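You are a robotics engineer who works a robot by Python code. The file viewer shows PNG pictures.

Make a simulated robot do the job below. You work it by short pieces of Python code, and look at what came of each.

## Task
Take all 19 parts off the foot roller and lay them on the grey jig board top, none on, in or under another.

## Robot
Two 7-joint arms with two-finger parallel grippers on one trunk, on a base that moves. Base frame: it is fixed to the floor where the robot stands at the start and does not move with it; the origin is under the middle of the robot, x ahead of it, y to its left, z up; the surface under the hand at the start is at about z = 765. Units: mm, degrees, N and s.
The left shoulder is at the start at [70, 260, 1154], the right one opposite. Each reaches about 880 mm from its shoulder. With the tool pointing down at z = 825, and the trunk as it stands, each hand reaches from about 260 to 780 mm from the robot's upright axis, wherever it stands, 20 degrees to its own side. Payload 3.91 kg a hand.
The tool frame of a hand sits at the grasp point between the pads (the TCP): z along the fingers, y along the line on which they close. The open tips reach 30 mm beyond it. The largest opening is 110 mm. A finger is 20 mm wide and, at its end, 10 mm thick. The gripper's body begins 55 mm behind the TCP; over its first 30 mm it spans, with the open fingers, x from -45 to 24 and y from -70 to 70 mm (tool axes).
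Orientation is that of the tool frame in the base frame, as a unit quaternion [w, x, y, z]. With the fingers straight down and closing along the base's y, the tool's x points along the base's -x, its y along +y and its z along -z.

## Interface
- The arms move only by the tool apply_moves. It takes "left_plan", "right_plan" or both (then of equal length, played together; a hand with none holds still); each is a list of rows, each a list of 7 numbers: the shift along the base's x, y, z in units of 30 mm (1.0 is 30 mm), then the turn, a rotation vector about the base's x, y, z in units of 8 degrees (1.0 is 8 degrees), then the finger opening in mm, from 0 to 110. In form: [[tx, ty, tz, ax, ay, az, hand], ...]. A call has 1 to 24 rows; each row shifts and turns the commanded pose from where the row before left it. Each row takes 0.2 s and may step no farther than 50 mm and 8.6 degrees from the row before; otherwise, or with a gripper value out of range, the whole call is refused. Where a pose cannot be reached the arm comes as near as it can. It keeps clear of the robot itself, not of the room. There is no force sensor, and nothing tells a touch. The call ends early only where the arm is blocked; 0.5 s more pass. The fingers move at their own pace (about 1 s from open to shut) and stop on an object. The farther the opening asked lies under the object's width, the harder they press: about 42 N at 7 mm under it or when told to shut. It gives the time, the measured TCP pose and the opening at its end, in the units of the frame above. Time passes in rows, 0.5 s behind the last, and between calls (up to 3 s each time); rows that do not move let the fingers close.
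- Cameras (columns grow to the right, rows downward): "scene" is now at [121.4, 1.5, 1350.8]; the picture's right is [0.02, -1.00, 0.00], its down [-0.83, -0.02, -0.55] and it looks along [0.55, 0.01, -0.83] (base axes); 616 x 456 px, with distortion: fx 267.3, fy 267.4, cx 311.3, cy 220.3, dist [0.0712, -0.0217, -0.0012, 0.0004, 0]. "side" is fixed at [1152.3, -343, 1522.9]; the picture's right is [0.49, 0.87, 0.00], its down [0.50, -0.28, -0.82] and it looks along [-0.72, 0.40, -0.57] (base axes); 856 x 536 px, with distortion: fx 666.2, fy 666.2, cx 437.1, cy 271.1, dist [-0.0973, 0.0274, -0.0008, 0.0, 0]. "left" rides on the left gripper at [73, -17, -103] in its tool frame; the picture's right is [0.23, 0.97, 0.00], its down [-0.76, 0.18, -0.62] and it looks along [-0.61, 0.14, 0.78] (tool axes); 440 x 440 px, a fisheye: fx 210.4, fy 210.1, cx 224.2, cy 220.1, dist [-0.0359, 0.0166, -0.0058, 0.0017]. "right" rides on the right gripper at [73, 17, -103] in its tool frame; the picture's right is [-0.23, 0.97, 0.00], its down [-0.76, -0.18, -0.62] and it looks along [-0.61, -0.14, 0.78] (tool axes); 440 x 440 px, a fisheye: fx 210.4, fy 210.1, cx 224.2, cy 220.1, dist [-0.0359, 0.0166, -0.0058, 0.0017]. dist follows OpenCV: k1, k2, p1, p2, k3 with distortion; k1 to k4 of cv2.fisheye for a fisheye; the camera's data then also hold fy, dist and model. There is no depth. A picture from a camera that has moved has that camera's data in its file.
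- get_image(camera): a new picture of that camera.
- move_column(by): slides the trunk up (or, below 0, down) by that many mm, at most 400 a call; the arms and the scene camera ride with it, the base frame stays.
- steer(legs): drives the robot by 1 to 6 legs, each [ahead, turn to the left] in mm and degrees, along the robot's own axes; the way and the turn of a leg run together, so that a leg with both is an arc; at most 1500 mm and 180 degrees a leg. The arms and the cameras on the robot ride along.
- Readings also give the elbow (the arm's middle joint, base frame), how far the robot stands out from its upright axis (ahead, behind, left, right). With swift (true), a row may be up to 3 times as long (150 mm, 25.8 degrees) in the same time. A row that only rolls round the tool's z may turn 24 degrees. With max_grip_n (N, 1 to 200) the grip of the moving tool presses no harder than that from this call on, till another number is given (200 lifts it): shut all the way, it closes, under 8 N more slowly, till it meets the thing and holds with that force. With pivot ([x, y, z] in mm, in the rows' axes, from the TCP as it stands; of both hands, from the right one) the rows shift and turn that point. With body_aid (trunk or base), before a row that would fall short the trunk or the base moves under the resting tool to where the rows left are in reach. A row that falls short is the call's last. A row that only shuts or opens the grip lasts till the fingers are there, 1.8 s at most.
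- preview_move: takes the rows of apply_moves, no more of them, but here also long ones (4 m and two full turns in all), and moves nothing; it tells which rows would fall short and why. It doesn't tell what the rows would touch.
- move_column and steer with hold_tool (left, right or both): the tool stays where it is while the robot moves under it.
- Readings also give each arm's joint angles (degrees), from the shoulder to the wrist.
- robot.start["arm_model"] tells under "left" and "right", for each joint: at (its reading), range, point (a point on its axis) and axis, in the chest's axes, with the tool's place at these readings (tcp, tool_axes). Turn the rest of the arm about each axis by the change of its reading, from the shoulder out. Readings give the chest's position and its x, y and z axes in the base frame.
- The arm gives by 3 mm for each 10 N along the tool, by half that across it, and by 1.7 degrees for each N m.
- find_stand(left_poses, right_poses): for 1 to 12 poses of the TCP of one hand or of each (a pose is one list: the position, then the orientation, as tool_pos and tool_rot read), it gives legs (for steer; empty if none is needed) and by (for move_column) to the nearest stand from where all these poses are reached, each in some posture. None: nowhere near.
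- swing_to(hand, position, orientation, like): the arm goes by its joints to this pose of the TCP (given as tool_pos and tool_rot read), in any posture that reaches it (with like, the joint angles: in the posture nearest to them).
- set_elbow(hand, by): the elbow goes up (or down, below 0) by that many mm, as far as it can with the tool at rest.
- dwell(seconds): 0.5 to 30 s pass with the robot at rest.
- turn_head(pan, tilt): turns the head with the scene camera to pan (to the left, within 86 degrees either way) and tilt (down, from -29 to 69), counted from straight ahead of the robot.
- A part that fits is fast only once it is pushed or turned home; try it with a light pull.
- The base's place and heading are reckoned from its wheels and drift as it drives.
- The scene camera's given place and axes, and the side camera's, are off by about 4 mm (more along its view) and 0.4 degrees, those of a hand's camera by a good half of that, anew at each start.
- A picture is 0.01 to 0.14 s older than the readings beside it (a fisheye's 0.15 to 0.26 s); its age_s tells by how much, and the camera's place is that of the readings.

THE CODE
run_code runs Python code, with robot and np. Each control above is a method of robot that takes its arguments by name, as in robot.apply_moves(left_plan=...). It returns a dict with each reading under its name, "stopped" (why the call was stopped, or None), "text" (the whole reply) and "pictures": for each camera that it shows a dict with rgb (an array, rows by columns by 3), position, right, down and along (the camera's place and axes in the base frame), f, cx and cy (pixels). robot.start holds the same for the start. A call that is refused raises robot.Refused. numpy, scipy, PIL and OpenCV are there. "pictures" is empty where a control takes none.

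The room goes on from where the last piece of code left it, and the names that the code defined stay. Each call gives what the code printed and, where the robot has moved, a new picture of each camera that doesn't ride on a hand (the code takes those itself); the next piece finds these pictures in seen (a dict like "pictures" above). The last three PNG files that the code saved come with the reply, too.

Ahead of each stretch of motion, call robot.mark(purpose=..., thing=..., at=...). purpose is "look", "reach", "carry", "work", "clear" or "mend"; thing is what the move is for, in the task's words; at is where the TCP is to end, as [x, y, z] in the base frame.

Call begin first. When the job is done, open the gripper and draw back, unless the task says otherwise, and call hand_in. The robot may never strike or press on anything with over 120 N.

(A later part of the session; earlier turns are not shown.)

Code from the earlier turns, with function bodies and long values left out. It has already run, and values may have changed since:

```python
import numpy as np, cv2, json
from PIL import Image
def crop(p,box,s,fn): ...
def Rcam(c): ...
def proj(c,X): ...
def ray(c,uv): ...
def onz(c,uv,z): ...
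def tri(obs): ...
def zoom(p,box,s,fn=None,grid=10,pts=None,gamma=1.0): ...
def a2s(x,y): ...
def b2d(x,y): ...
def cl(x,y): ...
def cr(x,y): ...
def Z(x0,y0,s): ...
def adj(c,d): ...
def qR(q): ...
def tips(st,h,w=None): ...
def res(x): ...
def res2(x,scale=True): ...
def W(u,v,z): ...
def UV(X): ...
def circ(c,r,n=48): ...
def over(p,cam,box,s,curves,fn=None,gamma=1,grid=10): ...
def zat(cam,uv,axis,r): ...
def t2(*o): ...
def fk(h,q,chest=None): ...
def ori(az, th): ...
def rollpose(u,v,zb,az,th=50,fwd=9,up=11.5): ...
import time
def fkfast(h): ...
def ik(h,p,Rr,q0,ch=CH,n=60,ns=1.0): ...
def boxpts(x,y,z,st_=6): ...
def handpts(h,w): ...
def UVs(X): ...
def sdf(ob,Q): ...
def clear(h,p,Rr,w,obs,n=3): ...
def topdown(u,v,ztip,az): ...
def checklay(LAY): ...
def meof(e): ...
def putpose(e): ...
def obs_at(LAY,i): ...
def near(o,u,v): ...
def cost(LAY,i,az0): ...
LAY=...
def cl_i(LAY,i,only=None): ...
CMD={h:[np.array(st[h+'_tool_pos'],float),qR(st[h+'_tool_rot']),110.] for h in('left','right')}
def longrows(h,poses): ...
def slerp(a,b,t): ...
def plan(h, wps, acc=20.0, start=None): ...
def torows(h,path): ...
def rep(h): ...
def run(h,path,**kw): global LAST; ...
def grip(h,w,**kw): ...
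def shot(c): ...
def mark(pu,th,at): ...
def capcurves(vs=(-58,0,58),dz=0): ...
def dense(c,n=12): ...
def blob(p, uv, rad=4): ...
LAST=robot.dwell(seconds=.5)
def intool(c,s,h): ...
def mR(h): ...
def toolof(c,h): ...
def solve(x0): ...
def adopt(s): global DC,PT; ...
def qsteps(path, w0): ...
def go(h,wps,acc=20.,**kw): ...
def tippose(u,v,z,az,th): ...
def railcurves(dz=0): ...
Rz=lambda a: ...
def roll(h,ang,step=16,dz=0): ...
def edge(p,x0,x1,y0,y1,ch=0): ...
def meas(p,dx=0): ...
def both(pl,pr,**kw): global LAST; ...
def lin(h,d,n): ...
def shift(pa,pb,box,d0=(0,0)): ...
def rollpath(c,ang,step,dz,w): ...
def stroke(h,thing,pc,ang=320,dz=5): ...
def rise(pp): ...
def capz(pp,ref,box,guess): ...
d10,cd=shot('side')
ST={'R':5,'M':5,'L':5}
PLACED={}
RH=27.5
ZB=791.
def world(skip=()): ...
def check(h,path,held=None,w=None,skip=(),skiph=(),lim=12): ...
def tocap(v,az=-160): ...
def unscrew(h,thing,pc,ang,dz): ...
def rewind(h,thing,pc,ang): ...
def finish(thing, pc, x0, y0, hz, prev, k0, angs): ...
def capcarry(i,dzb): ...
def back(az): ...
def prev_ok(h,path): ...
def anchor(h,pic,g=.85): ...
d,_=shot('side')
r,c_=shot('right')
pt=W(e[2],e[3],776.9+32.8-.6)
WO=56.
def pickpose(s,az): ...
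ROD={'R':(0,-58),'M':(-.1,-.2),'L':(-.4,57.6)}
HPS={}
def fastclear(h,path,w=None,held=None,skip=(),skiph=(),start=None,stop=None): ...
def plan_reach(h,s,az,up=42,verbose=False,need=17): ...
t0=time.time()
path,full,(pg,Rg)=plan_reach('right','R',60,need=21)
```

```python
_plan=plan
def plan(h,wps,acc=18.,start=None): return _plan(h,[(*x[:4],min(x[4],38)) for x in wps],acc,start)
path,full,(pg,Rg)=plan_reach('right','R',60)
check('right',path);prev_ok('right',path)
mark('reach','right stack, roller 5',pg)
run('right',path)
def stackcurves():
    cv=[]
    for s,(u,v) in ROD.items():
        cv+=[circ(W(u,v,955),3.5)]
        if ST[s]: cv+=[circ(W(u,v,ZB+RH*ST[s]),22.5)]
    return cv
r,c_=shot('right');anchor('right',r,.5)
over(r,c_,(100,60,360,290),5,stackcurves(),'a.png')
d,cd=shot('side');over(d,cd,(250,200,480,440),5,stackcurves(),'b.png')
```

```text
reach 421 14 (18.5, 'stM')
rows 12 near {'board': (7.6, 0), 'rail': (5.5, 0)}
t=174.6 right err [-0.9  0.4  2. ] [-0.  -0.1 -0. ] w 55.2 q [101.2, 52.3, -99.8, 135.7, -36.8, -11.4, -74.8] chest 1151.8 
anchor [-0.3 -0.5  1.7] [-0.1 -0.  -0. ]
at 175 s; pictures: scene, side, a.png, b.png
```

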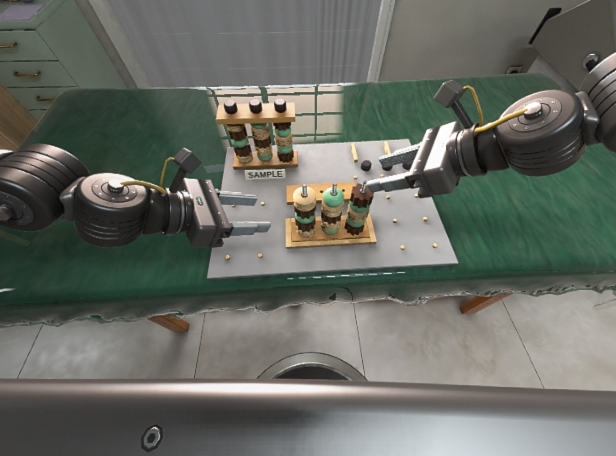

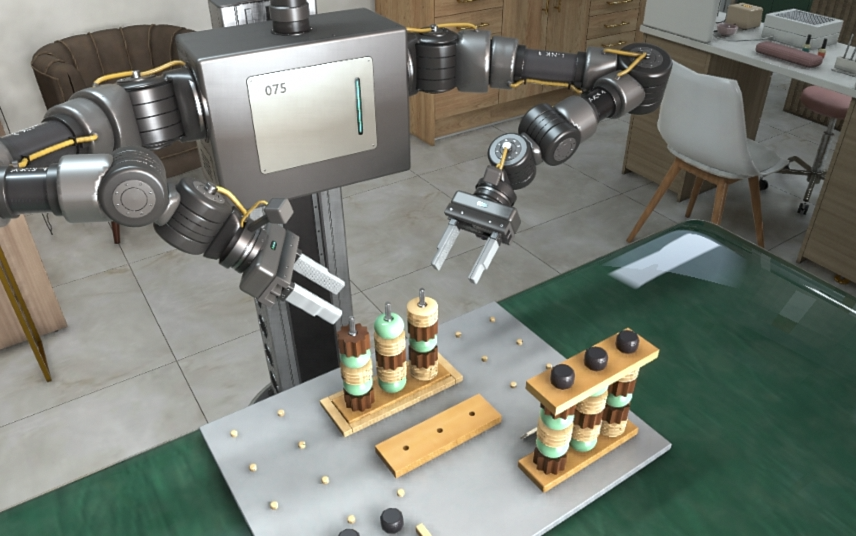

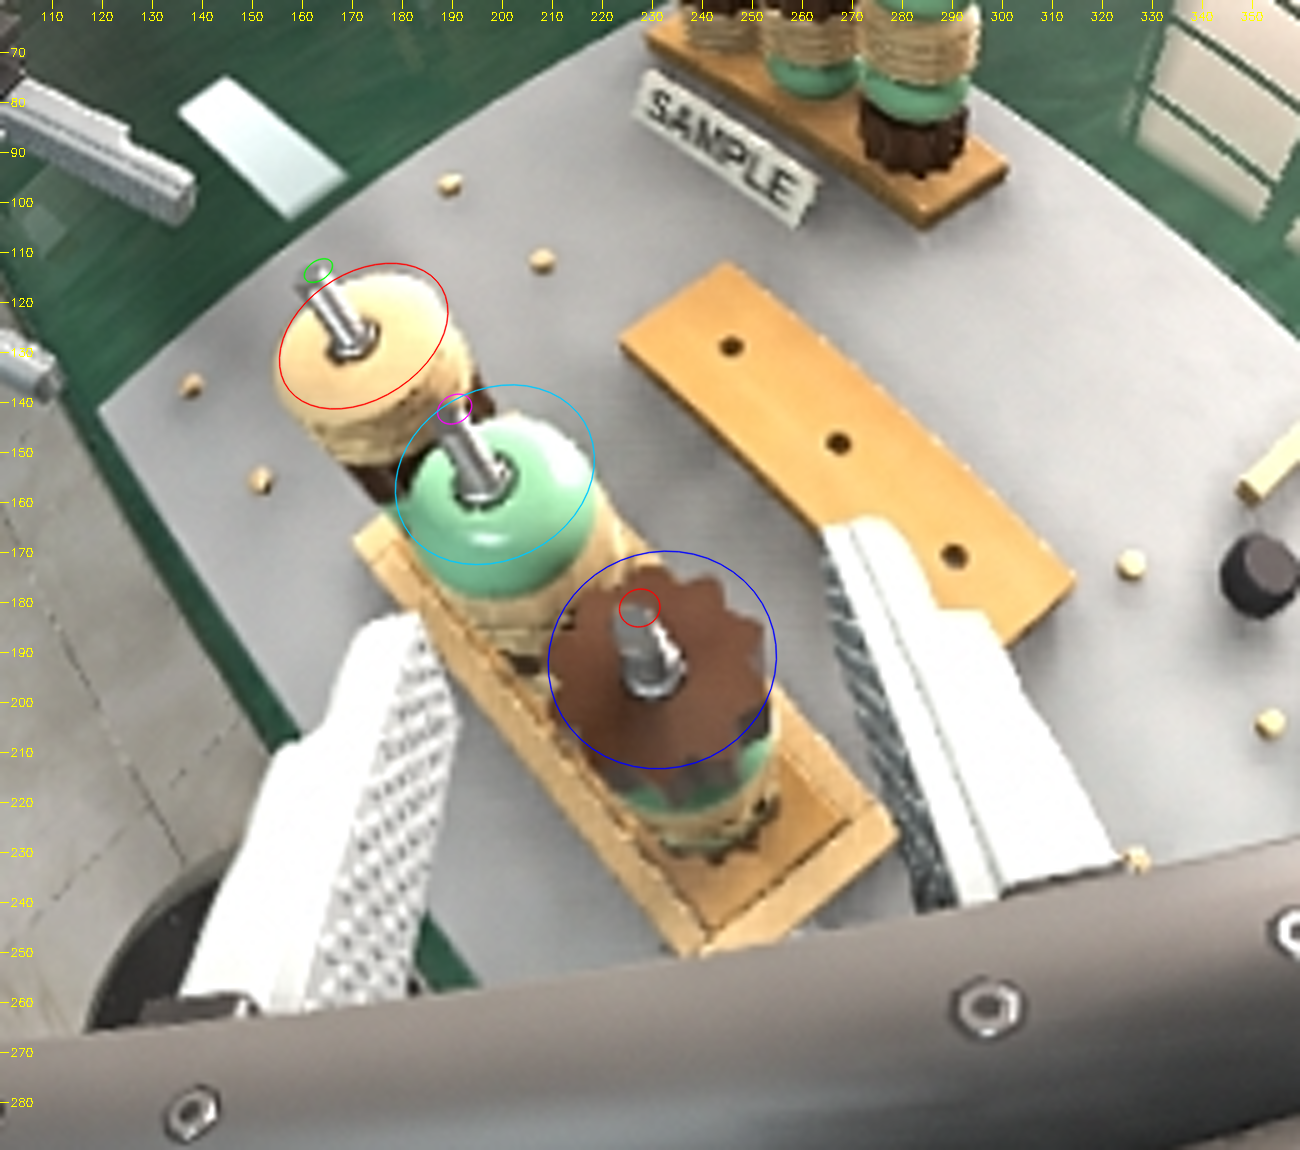

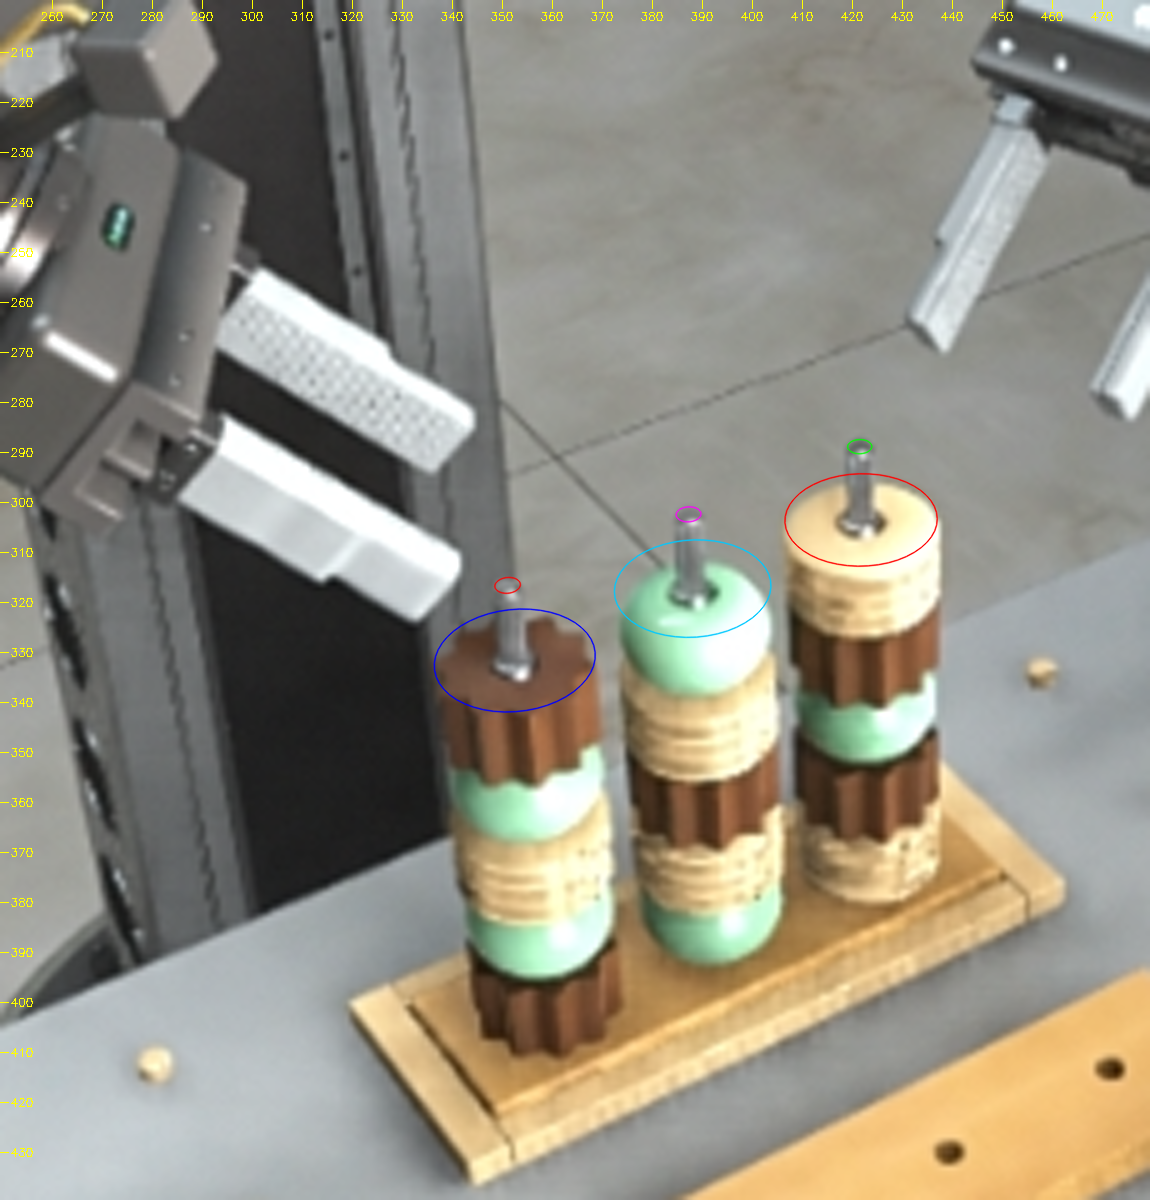

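```python
ZB=791.3;RH=27.1
pg,Rg=pickpose('R',60)
path=plan('right',[(pg,Rg,WO,0,20)]);check('right',path);prev_ok('right',path)
run('right',path)
grip('right',0)
r,c_=shot('right');print(UV(toolof(r,'right')[0])-UV(CMD['right'][0]))
d,cd=shot('side')
Image.fromarray(np.hstack([over(r,c_,(150,110,310,270),5,stackcurves()),zoom(d,(300,290,400,390),8)])).save('a.png')
```

```text
rows 5 near {'stR': (6.0, 4), 'stM': (11.8, 4)}
t=176.0 right err [ 1.4  0.5 -1. ] [-0.2 -0.1  0. ] w 55.2 q [89.2, 48.2, -101.3, 130.7, -31.1, -18.5, -85.2] chest 1151.8 
t=177.1 right err [0.  0.3 1.7] [-0.3  0.1  0.3] w 43.6 q [89.3, 48.2, -101.2, 130.7, -31.2, -18.2, -85.1] chest 1151.8 
[1.12992298 0.17149102 0.59205663]
at 177 s; pictures: scene, side, a.png
```

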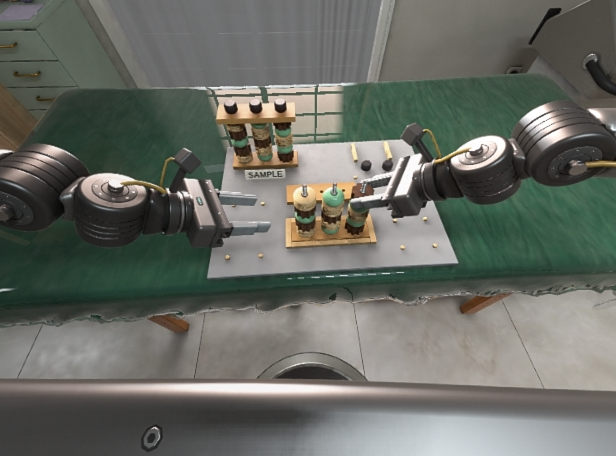

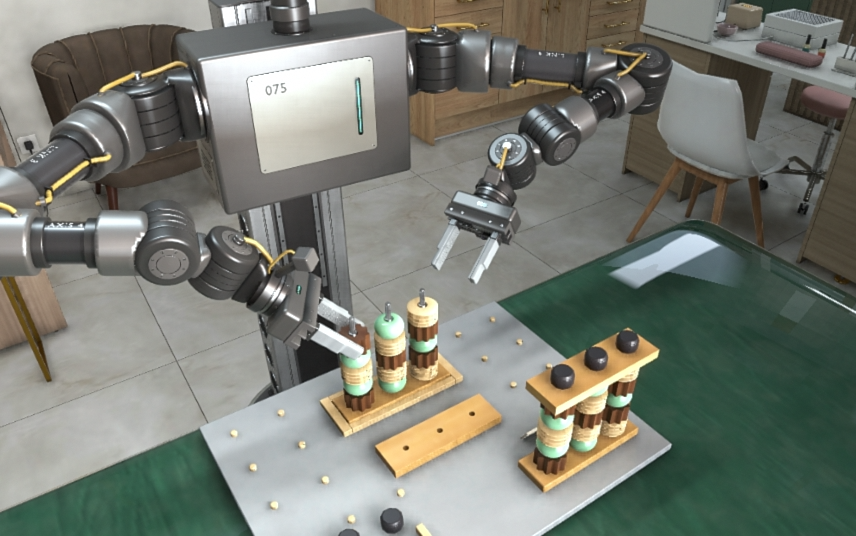

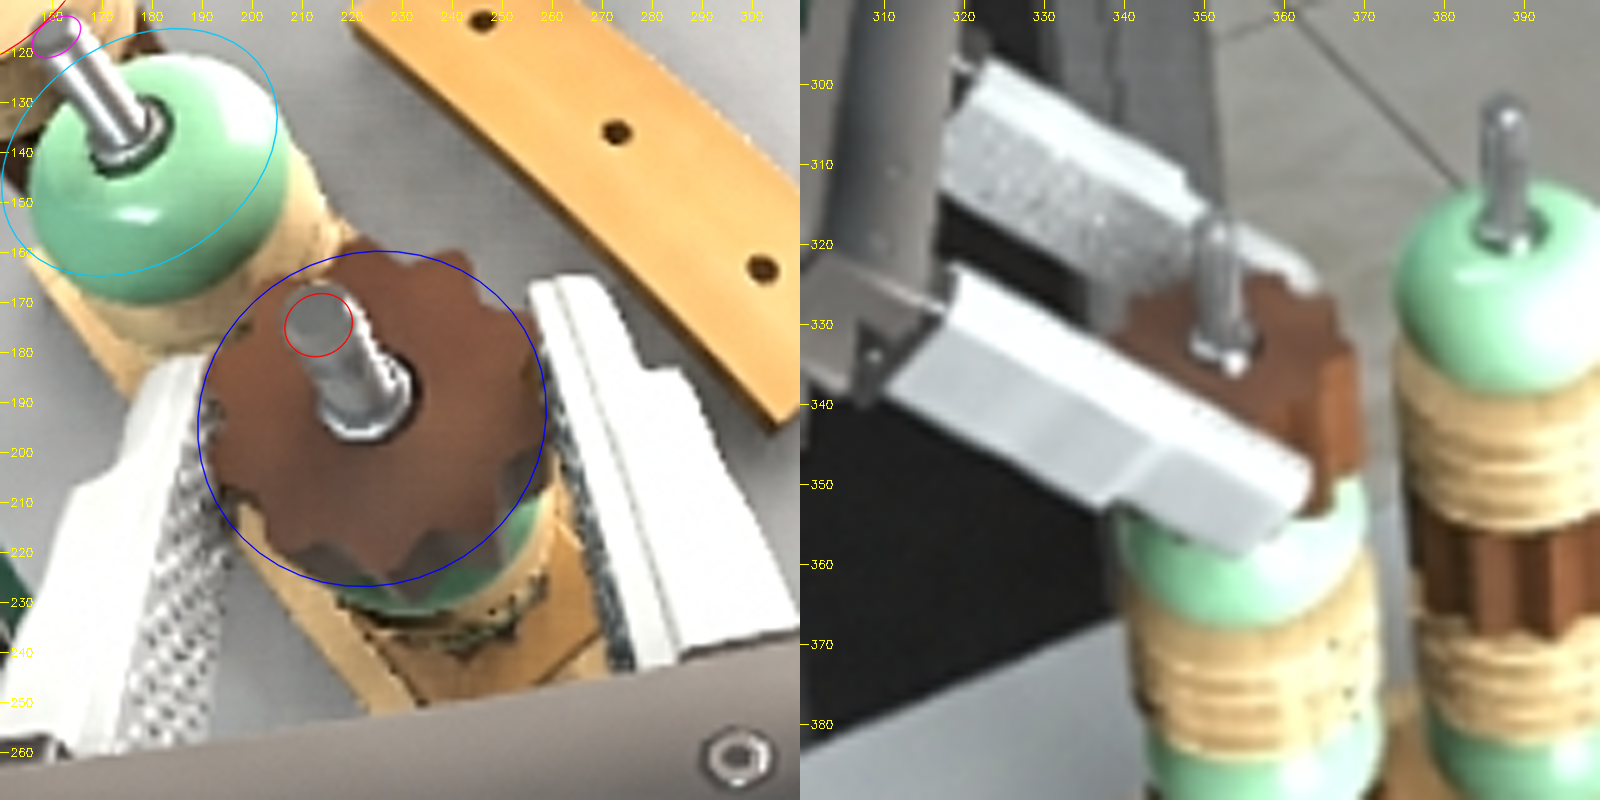

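```python
def heldroller(P_,R_,u,v,zb): return R_.inv().apply(np.vstack([circ(W(u,v,zb+z),22.5,16) for z in(0,14,27)])-P_)
def plan_carry(h,s,e,vlift=24):
    c=CMD[h];zb=ZB+RH*ST[s];H=heldroller(c[0],c[1],*ROD[s],zb)
    pt,Rt=rollpose(e[2],e[3],776.9-.5,e[4]);top=c[0]+[0,0,987-zb];hov=pt+[0,0,42];cands=[]
    for f,z in [(None,0)]+[(f,z) for f in(.5,.7,.85,1.) for z in(-60,-30,0,15)]:
        wps=[(top,c[1],0,21,vlift)]
        if f is not None:
            pv=top+(hov-top)*f;pv[2]=top[2]+z;a,b=np.linalg.norm(pv-top),np.linalg.norm(pv-hov)
            wps.append((pv,slerp(c[1],Rt,min(1,1.3*a/(a+b))),0,90,44))
        wps+=[(hov,Rt,0,24,44),(pt,Rt,0,0,11)]
        Ls=np.array([x[0] for x in wps]);cands.append((np.linalg.norm(np.diff(Ls,axis=0),axis=1).sum(),wps))
    cands.sort(key=lambda x:x[0]);best=None
    for Ln,wps in cands:
        path=plan(h,wps);k=next(i for i,x in enumerate(path) if x[0][2]>top[2]-15)
        j=next(i for i,x in enumerate(path) if i>k and x[0][2]<hov[2]+10)
        cl_=fastclear(h,path[k+1:j],w=45,held=H,start=path[k])
        if best is None or cl_[0]>best[0][0]: best=(cl_,path,Ln)
        if cl_[0]>16: break
    print('carry',round(best[2]),len(best[1]),best[0]);return best[1],H
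def carry(h,s,i,nm):
    ST[s]-=1;e=LAY[i];path,H=plan_carry(h,s,e)
    try:
        wv=check(h,path,H,w=44,skiph=('rod'+s,'st'+s,'base'));prev_ok(h,path)
        assert all(v[0]>3.5 for k,v in wv.items() if 'board' not in k and k not in('st'+s,'base','nest')),wv
    except AssertionError:
        ST[s]+=1;raise
    mark('carry',nm,path[-1][0]);run(h,path);return e
e=carry('right','R',9,'right stack, roller 5')
r,c_=shot('right');d,cd=shot('side');s_,cs=shot('scene');print(UV(toolof(r,'right')[0])-UV(CMD['right'][0]))
over(r,c_,(130,90,330,280),5,[circ(W(e[2],e[3],777+RH),22.5),circ(W(e[2],e[3],777),22.5)],'a.png')
```

```text
carry 377 16 (19.1, 'rodR')
rows 16 near {'stR': (9.7, 0), 'stM': (11.8, 0), 'held-board': (-0.6, 15), 'board': (3.2, 15)}
t=180.7 right err [-1.4  0.3  1.5] [ 0.2 -0.3  0. ] w 43.6 q [77.7, 9.4, -105.9, 46.5, -20.5, 21.8, -105.0] chest 1153.1 
[ 0.66683804 -0.40296154  3.27701404]
at 181 s; pictures: scene, side, a.png
```

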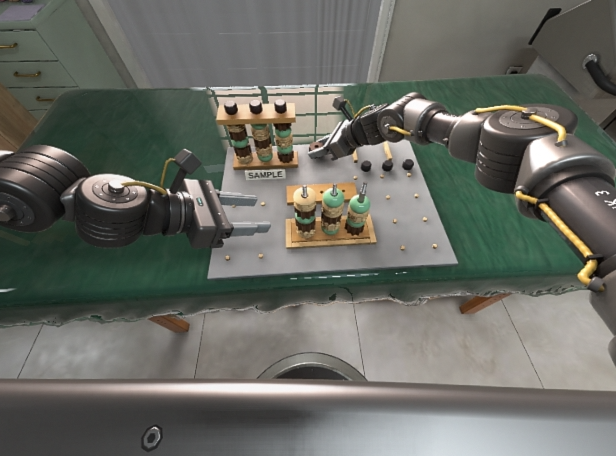

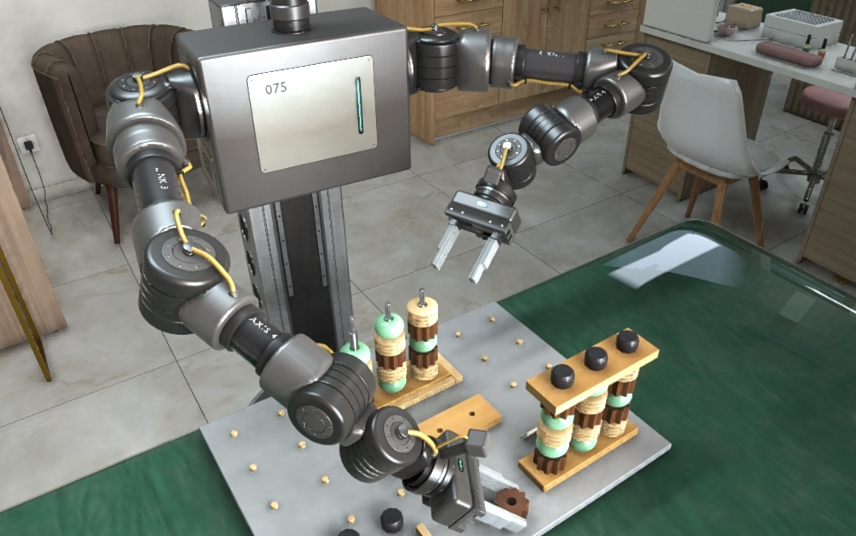

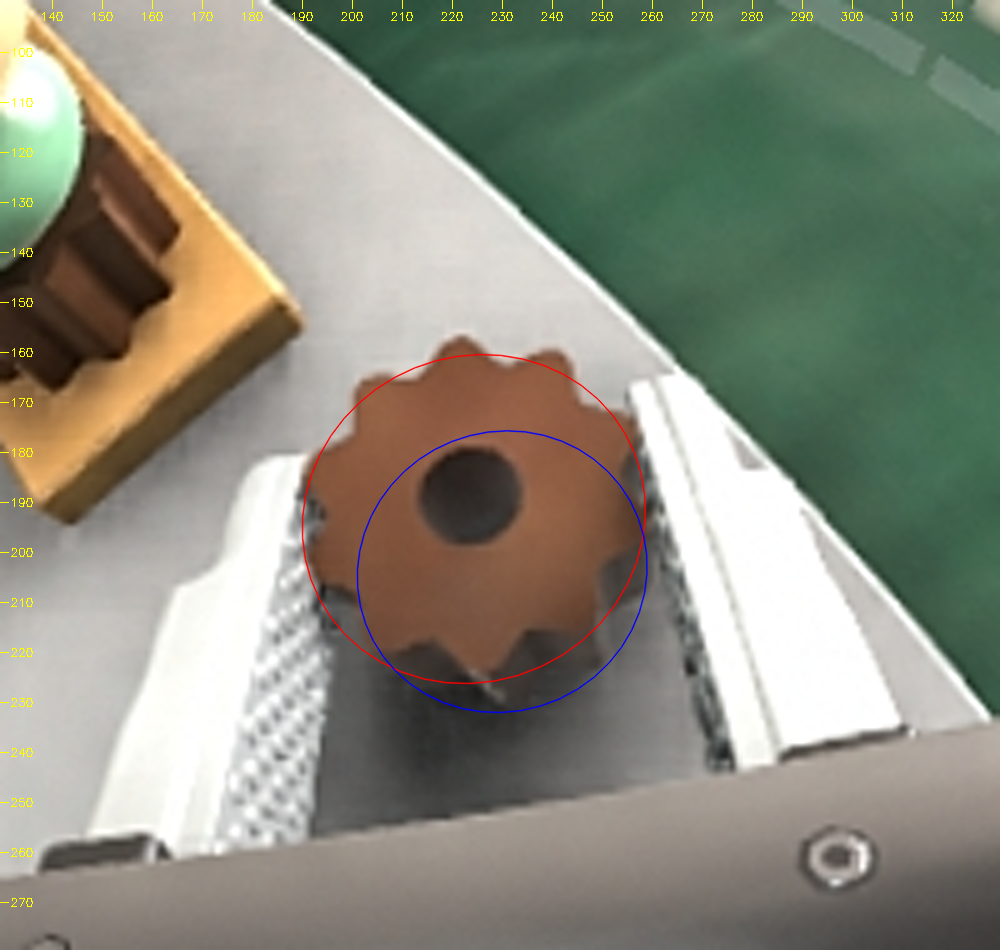

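```python
WO=55.
def release(h,i,nm):
    mark('clear',nm,CMD[h][0]+[0,0,42]);grip(h,WO);PLACED['r%d'%i]=meof(LAY[i])
def pick(h,s,az,nm,up=42):
    path,full,(pg,Rg)=plan_reach(h,s,az,up=up)
    wv=check(h,full);prev_ok(h,full+[(pg*[1,1,0]+[0,0,1018],Rg,WO)])
    assert all(v[0]>3.5 for k,v in wv.items() if k not in('board','base')),wv
    mark('reach',nm,pg);run(h,full)
    r,c_=shot(h);pt,Rt=toolof(r,h);e=.5*(pt+np.array(LAST[h+'_tool_pos']))-CMD[h][0];print(' at grasp',e.round(1))
    assert np.abs(e).max()<4,e
    grip(h,0);w=LAST[h+'_gripper_width'];assert 39<w<47,w
    return e
release('right',9,'right stack, roller 5')
pick('right','R',60,'right stack, roller 4')
r,c_=shot('right');d,cd=shot('side')
Image.fromarray(np.hstack([over(r,c_,(150,110,310,270),5,stackcurves()),zoom(d,(300,290,400,390),8)])).save('a.png')
```

```text
t=181.4 right err [-0.8  1.3  0.5] [ 0.2 -0.3  0. ] w 55.4 q [77.6, 9.4, -105.9, 46.5, -20.4, 21.7, -105.0] chest 1153.0 
reach 491 16 (21.4, 'rodR')
rows 16 near {'board': (9.2, 0), 'r9': (4.6, 1), 'stR': (5.5, 14), 'stM': (11.8, 15)}
t=185.2 right err [-0.5  1.7  0.5] [ 0.1 -0.1 -0. ] w 55.4 q [85.6, 47.8, -103.1, 129.2, -27.2, -20.1, -89.8] chest 1150.4 
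 at grasp [-0.2  1.1  0.9]
t=186.2 right err [-0.2  1.7  0.4] [ 0.1 -0.1 -0. ] w 41.4 q [85.6, 47.8, -103.1, 129.1, -27.3, -20.0, -89.8] chest 1150.3
at 186 s; pictures: scene, side, a.png
```

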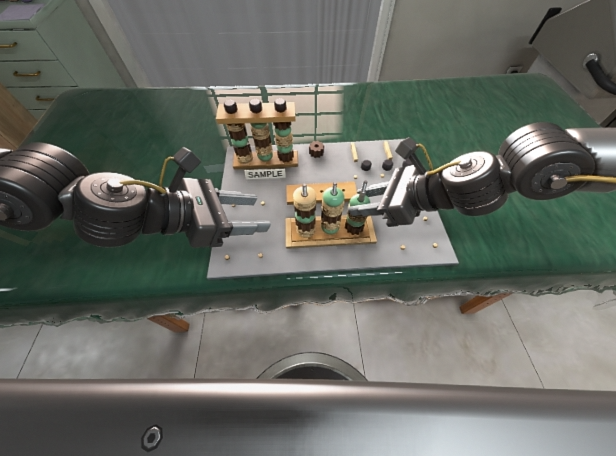

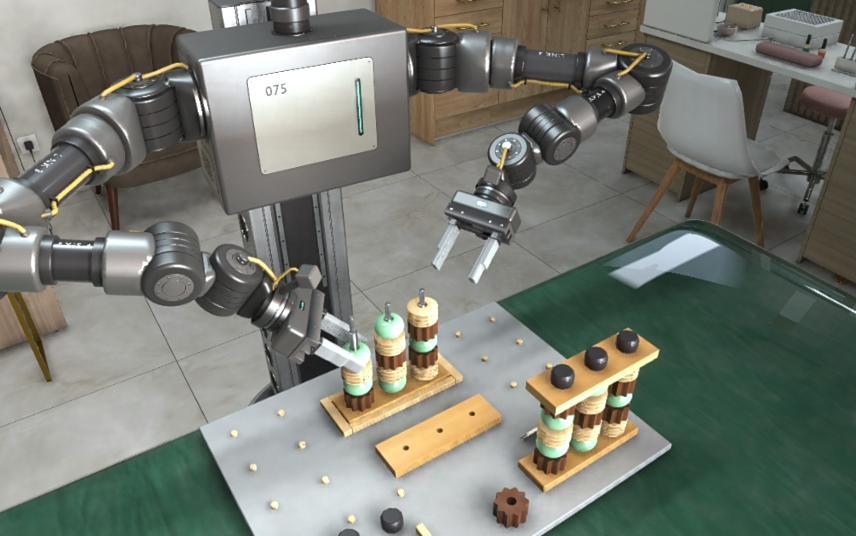

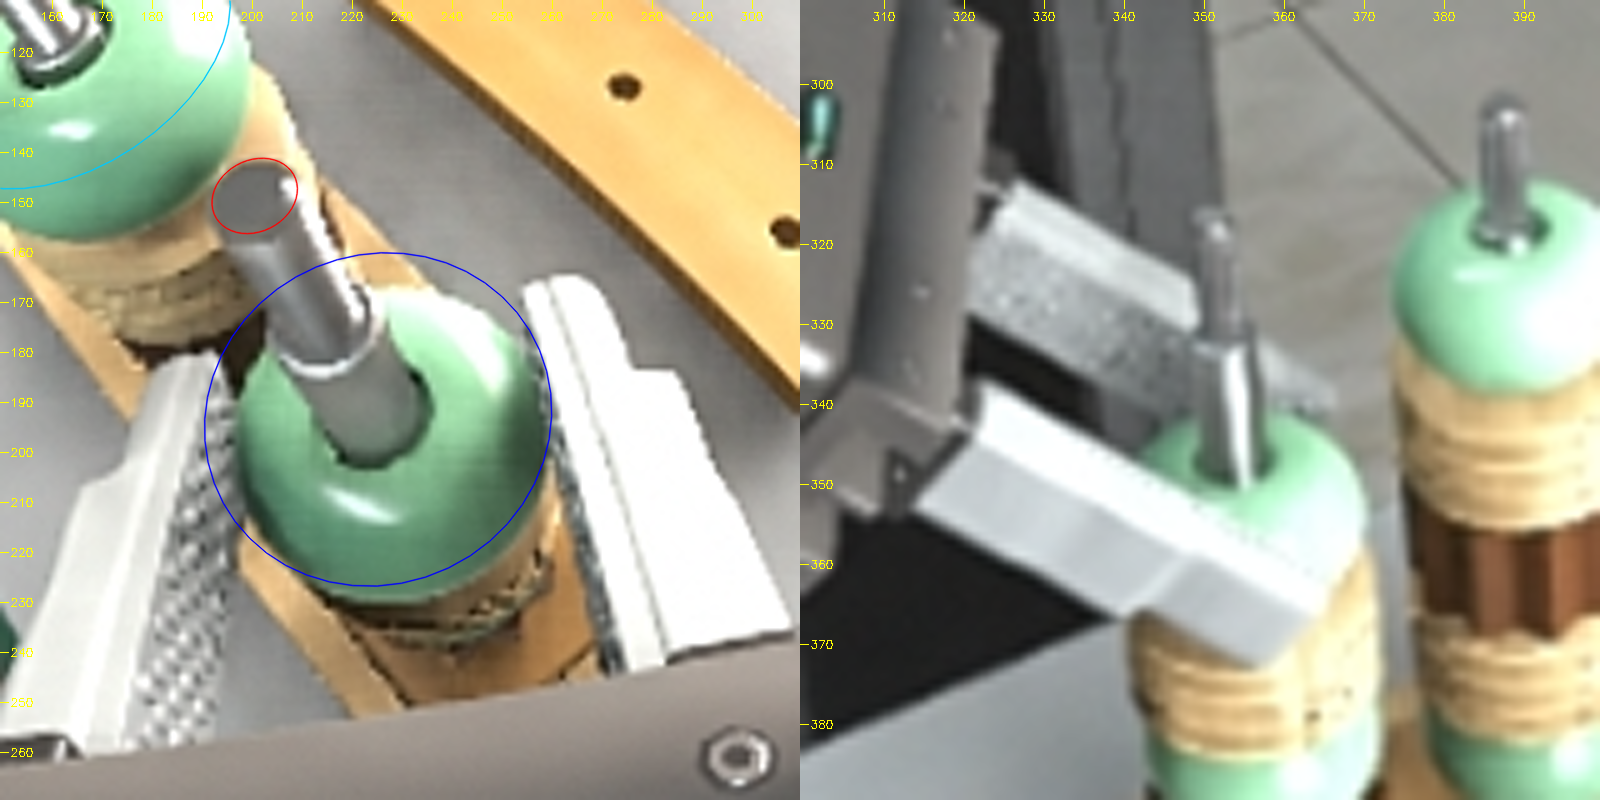

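```python
e=carry('right','R',10,'right stack, roller 4')
r,c_=shot('right');d,cd=shot('side');print(UV(toolof(r,'right')[0])-UV(CMD['right'][0]))
Image.fromarray(np.hstack([over(r,c_,(150,110,310,270),5,[circ(W(e[2],e[3],777+RH),7),circ(W(e[2],e[3],790.5),21.5)]),zoom(d,(430,420,530,520),8)])).save('a.png')
```

```text
carry 333 16 (21.8, 'rodR')
rows 16 near {'stR': (9.7, 0), 'stM': (11.8, 0), 'held-board': (-0.6, 15), 'board': (3.2, 15)}
t=189.9 right err [0.3 0.4 2.5] [ 0.1 -0.1  0.1] w 41.4 q [77.9, 18.8, -105.2, 74.3, -19.1, 2.8, -100.3] chest 1154.8 
[ 1.3005309  -0.2022816   2.18964833]
at 190 s; pictures: scene, side, a.png
```

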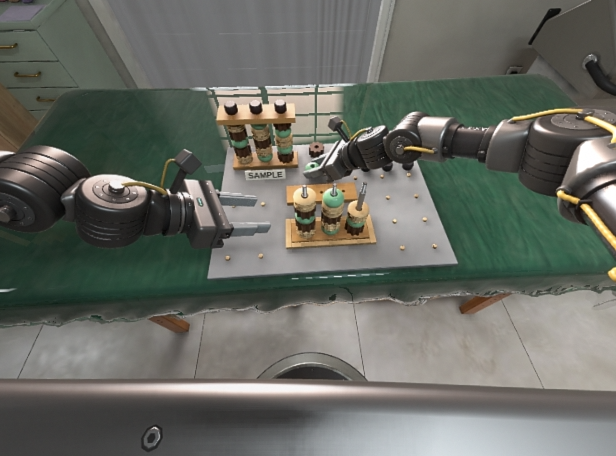

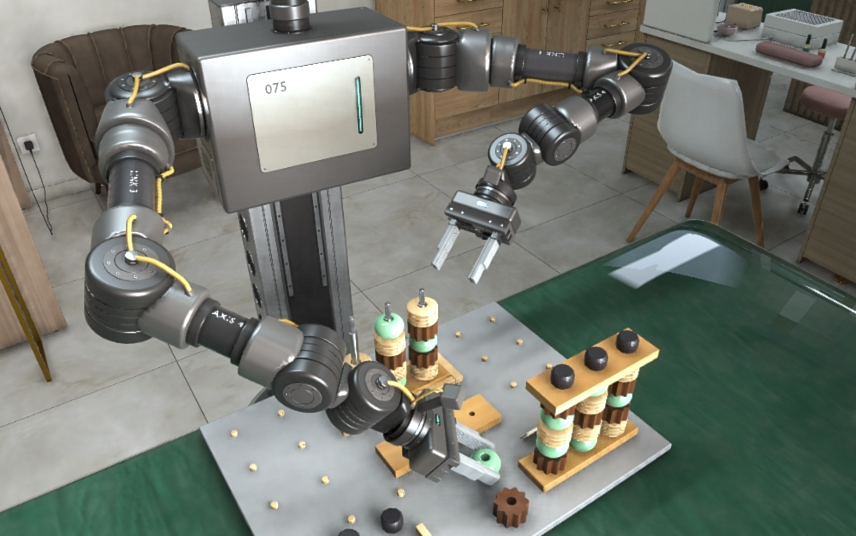

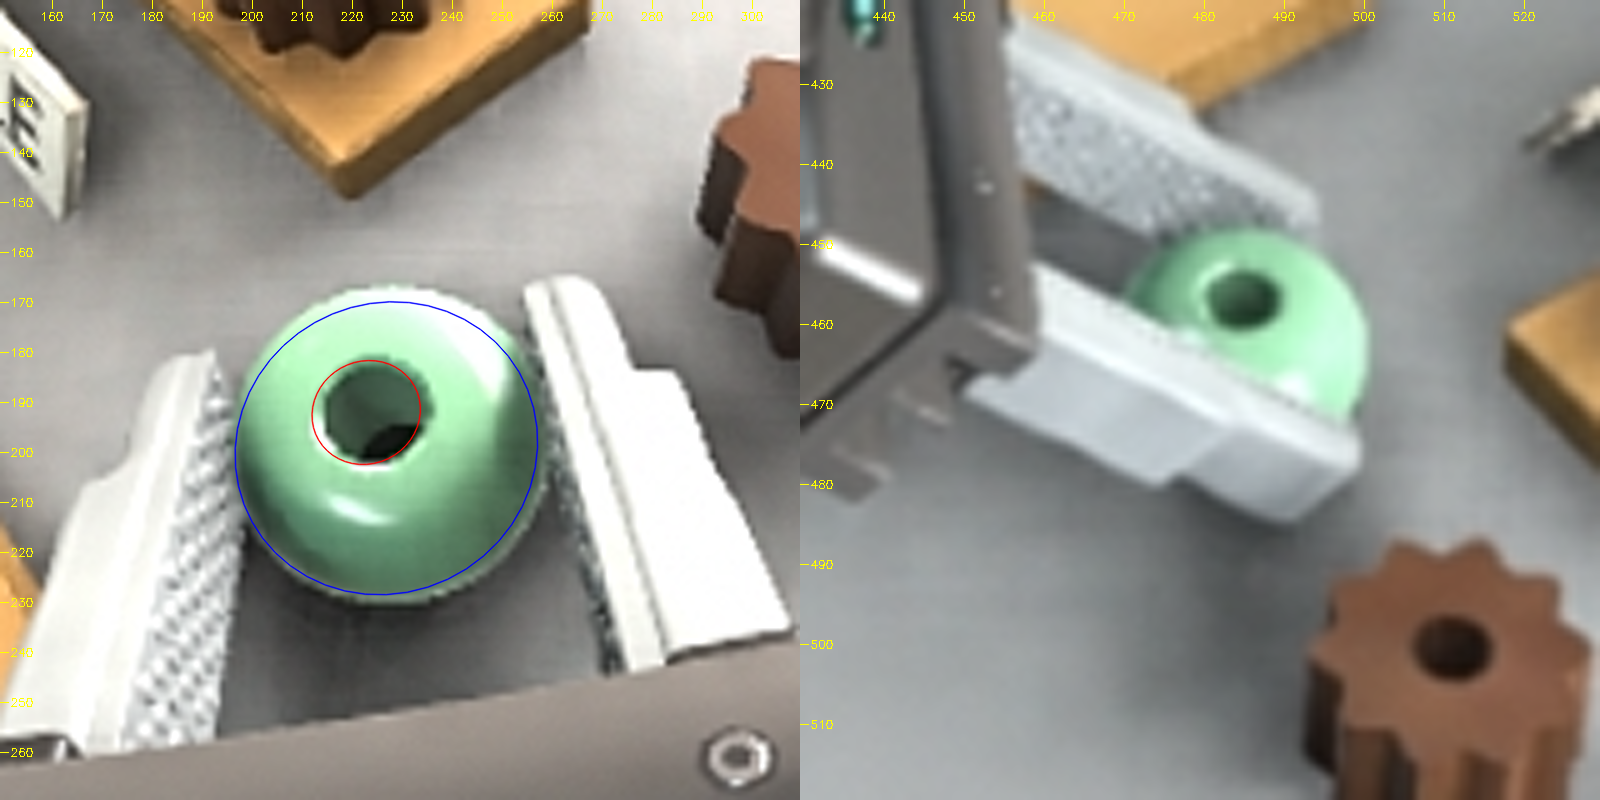

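```python
release('right',10,'right stack, roller 4')
pick('right','R',60,'right stack, roller 3')
r1_,c1_=shot('right')
e=carry('right','R',11,'right stack, roller 3')
r,c_=shot('right');print(UV(toolof(r,'right')[0])-UV(CMD['right'][0]))
Image.fromarray(np.hstack([zoom(r1_,(130,90,330,280),4),over(r,c_,(130,90,330,280),4,[circ(W(e[2],e[3],777+RH),22.5)])])).save('a.png')
```

```text
t=190.8 right err [-2.   2.   1.1] [ 0.  -0.   0.2] w 55.8 q [77.8, 18.8, -105.2, 74.4, -19.0, 2.7, -100.3] chest 1154.8 
reach 449 14 (22.8, 'rodR')
rows 14 near {'board': (9.2, 0), 'r10': (5.4, 1), 'stR': (5.5, 12), 'stM': (11.8, 13)}
t=194.0 right err [ 0.8  1.1 -0.1] [ 0.  -0.   0.2] w 55.8 q [81.5, 47.4, -104.8, 126.6, -23.1, -20.8, -95.4] chest 1155.1 
 at grasp [2.  1.8 0.1]
t=195.3 right err [0.8 2.1 0.8] [ 0.  -0.   0.2] w 43.2 q [82.3, 47.3, -106.1, 126.7, -22.3, -20.8, -95.3] chest 1155.2 
carry 371 18 (18.1, 'rodR')
rows 18 near {'stR': (9.8, 0), 'stM': (11.8, 0), 'held-board': (-0.6, 17), 'board': (3.2, 17)}
t=199.3 right err [-1.6 -0.5  2.5] [-0.1 -0.3  0. ] w 43.0 q [77.9, 6.9, -114.2, 27.4, -19.8, 48.7, -113.9] chest 1152.5 
[-1.46447986  0.10580363  1.38045596]
at 199 s; pictures: scene, side, a.png
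```

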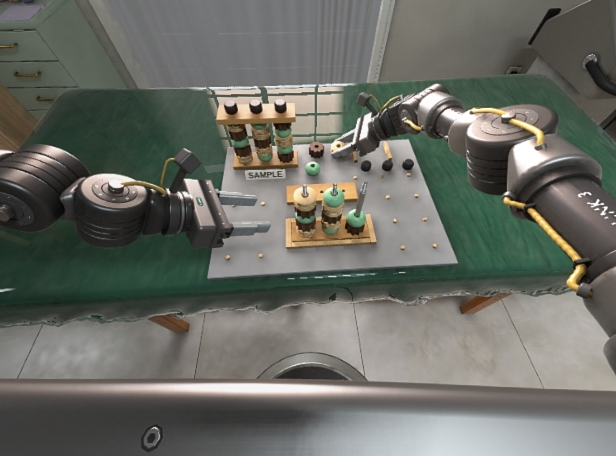

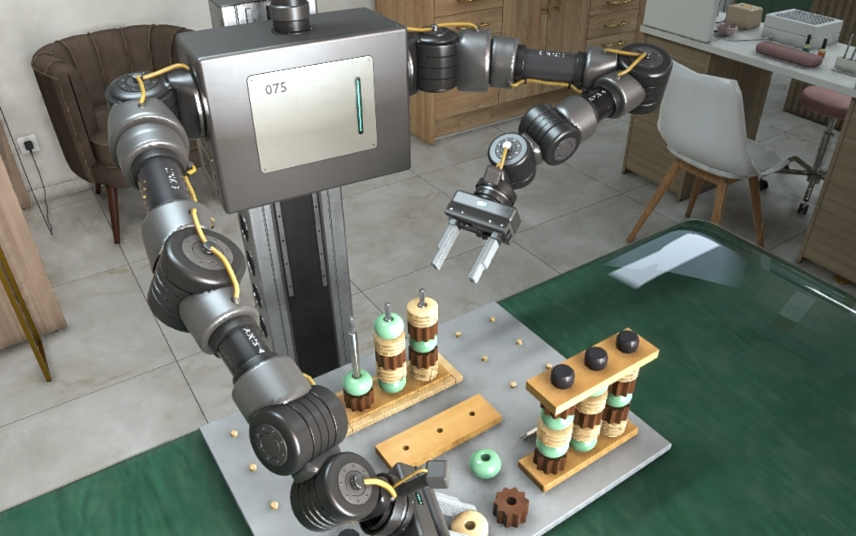

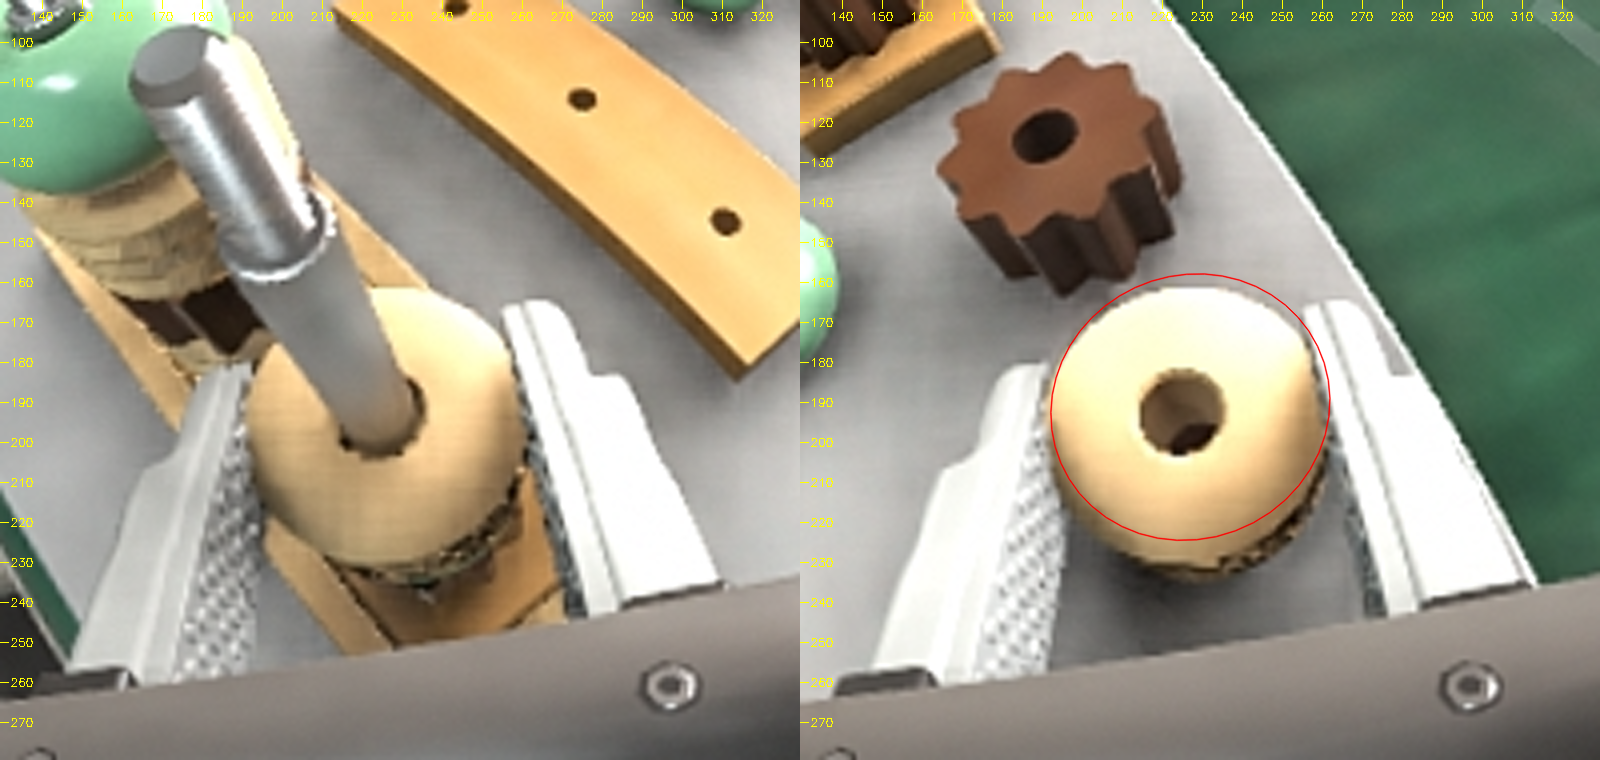

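```python
release('right',11,'right stack, roller 3')
CMD['right'][0]=CMD['right'][0]+[.3,1.0,.3]
pick('right','R',60,'right stack, roller 2')
r1_,c1_=shot('right');d,cd=shot('side')
e=carry('right','R',12,'right stack, roller 2')
r,c_=shot('right');print(UV(toolof(r,'right')[0])-UV(CMD['right'][0]))
Image.fromarray(np.hstack([zoom(d,(240,240,430,430),4),over(r,c_,(130,90,330,280),4,[circ(W(e[2],e[3],777+RH),7)])])).save('a.png')
```

```text
t=200.1 right err [-0.5  1.   0.3] [-0.1 -0.3  0. ] w 55.2 q [77.8, 6.9, -114.2, 27.5, -19.7, 48.7, -113.9] chest 1152.4 
reach 459 15 (26.2, 'stR')
rows 15 near {'board': (9.0, 0), 'r11': (4.5, 1), 'stR': (5.5, 13), 'stM': (11.8, 14)}
t=203.6 right err [-1.1 -0.3 -0.8] [-0.2  0.2  0.2] w 55.2 q [78.5, 47.0, -107.2, 124.4, -19.1, -21.1, -99.9] chest 1155.1 
 at grasp [-0.9 -0.6 -0.3]
t=204.6 right err [-0.7 -0.1 -0.7] [-0.2  0.1  0.4] w 41.7 q [78.5, 47.0, -107.1, 124.3, -19.1, -21.0, -99.9] chest 1155.0 
carry 379 20 (18.8, 'rodR')
rows 20 near {'stR': (9.5, 0), 'stM': (11.8, 0), 'held-board': (-0.6, 19), 'board': (3.2, 19)}
t=209.0 right err [-0.7 -1.4  1.1] [ 0.2 -0.1 -0.1] w 41.7 q [78.6, 25.4, -107.3, 50.3, -19.3, 29.3, -108.7] chest 1151.2 
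[ 0.5908135  -2.67301137  1.68806842]
at 209 s; pictures: scene, side, a.png
```

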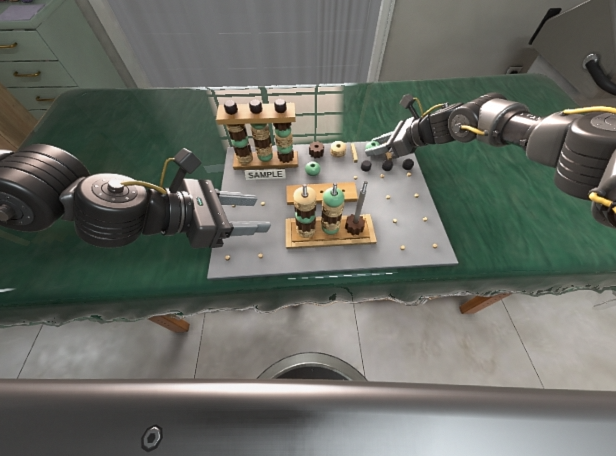

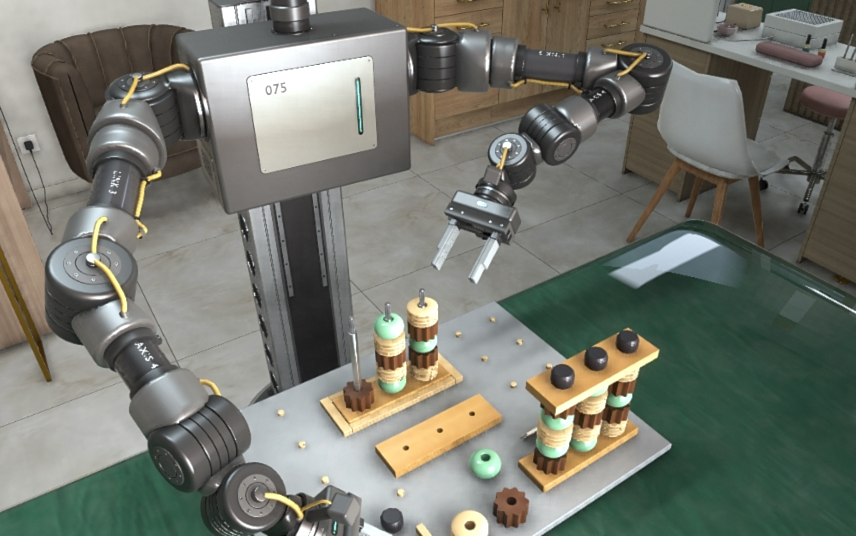

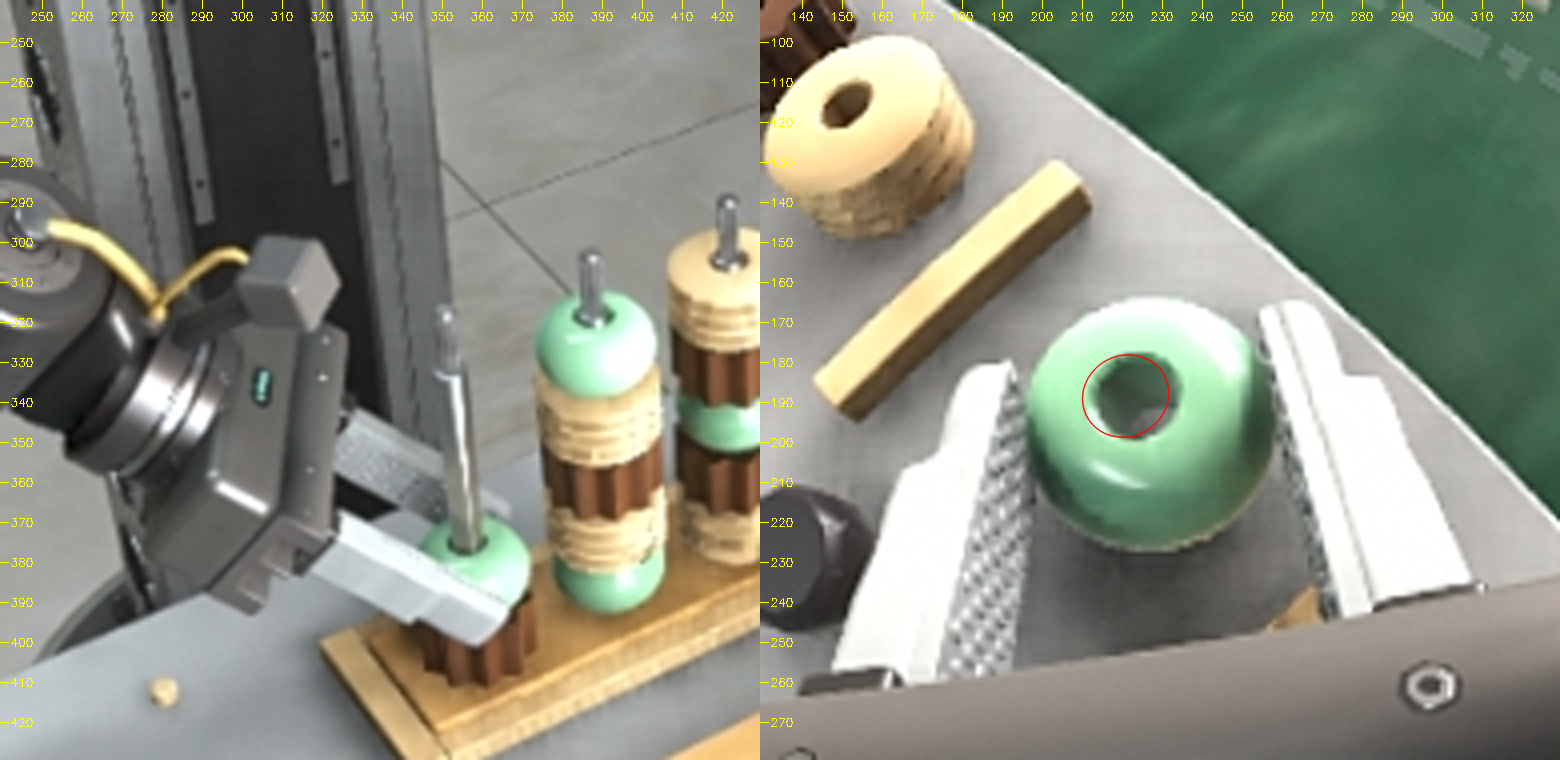

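```python
release('right',12,'right stack, roller 2')
pick('right','R',60,'right stack, roller 1')
r1_,c1_=shot('right');d,cd=shot('side')
e=carry('right','R',13,'right stack, roller 1')
r,c_=shot('right');print(UV(toolof(r,'right')[0])-UV(CMD['right'][0]))
Image.fromarray(np.hstack([zoom(d,(240,250,430,440),4),over(r,c_,(130,90,330,280),4,[circ(W(e[2],e[3],777+RH),7)])])).save('a.png')
```

```text
t=209.7 right err [-0.7 -1.3  0.8] [ 0.2 -0.   0.1] w 54.6 q [78.5, 25.3, -107.3, 50.2, -19.3, 29.3, -108.7] chest 1151.1 
reach 424 14 (25.5, 'rodR')
rows 14 near {'board': (8.8, 0), 'r12': (3.7, 1), 'stR': (5.5, 12), 'base': (4.1, 13), 'nest': (7.6, 13), 'stM': (11.8, 13)}
t=213.0 right err [-1.1 -1.1 -0.5] [ 0.1 -0.1  0.2] w 54.6 q [75.6, 46.4, -109.4, 121.7, -14.5, -20.8, -104.2] chest 1154.2 
 at grasp [-0.8 -1.1 -0.5]
t=214.2 right err [-0.9 -1.4 -0.4] [ 0.1 -0.1  0.2] w 43.5 q [75.6, 46.4, -109.4, 121.7, -14.5, -20.7, -104.3] chest 1154.2 
Traceback (most recent call last):
  File "code61", line 5, in <module>
    e=carry('right','R',13,'right stack, roller 1')
  File "code56", line 22, in carry
    ST[s]-=1;e=LAY[i];path,H=plan_carry(h,s,e)
                             ~~~~~~~~~~^^^^^^^
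  File "code56", line 15, in plan_carry
    path=plan(h,wps);k=next(i for i,x in enumerate(path) if x[0][2]>top[2]-15)
                       ~~~~^^^^^^^^^^^^^^^^^^^^^^^^^^^^^^^^^^^^^^^^^^^^^^^^^^^
StopIteration
at 214 s; pictures: scene, side
```

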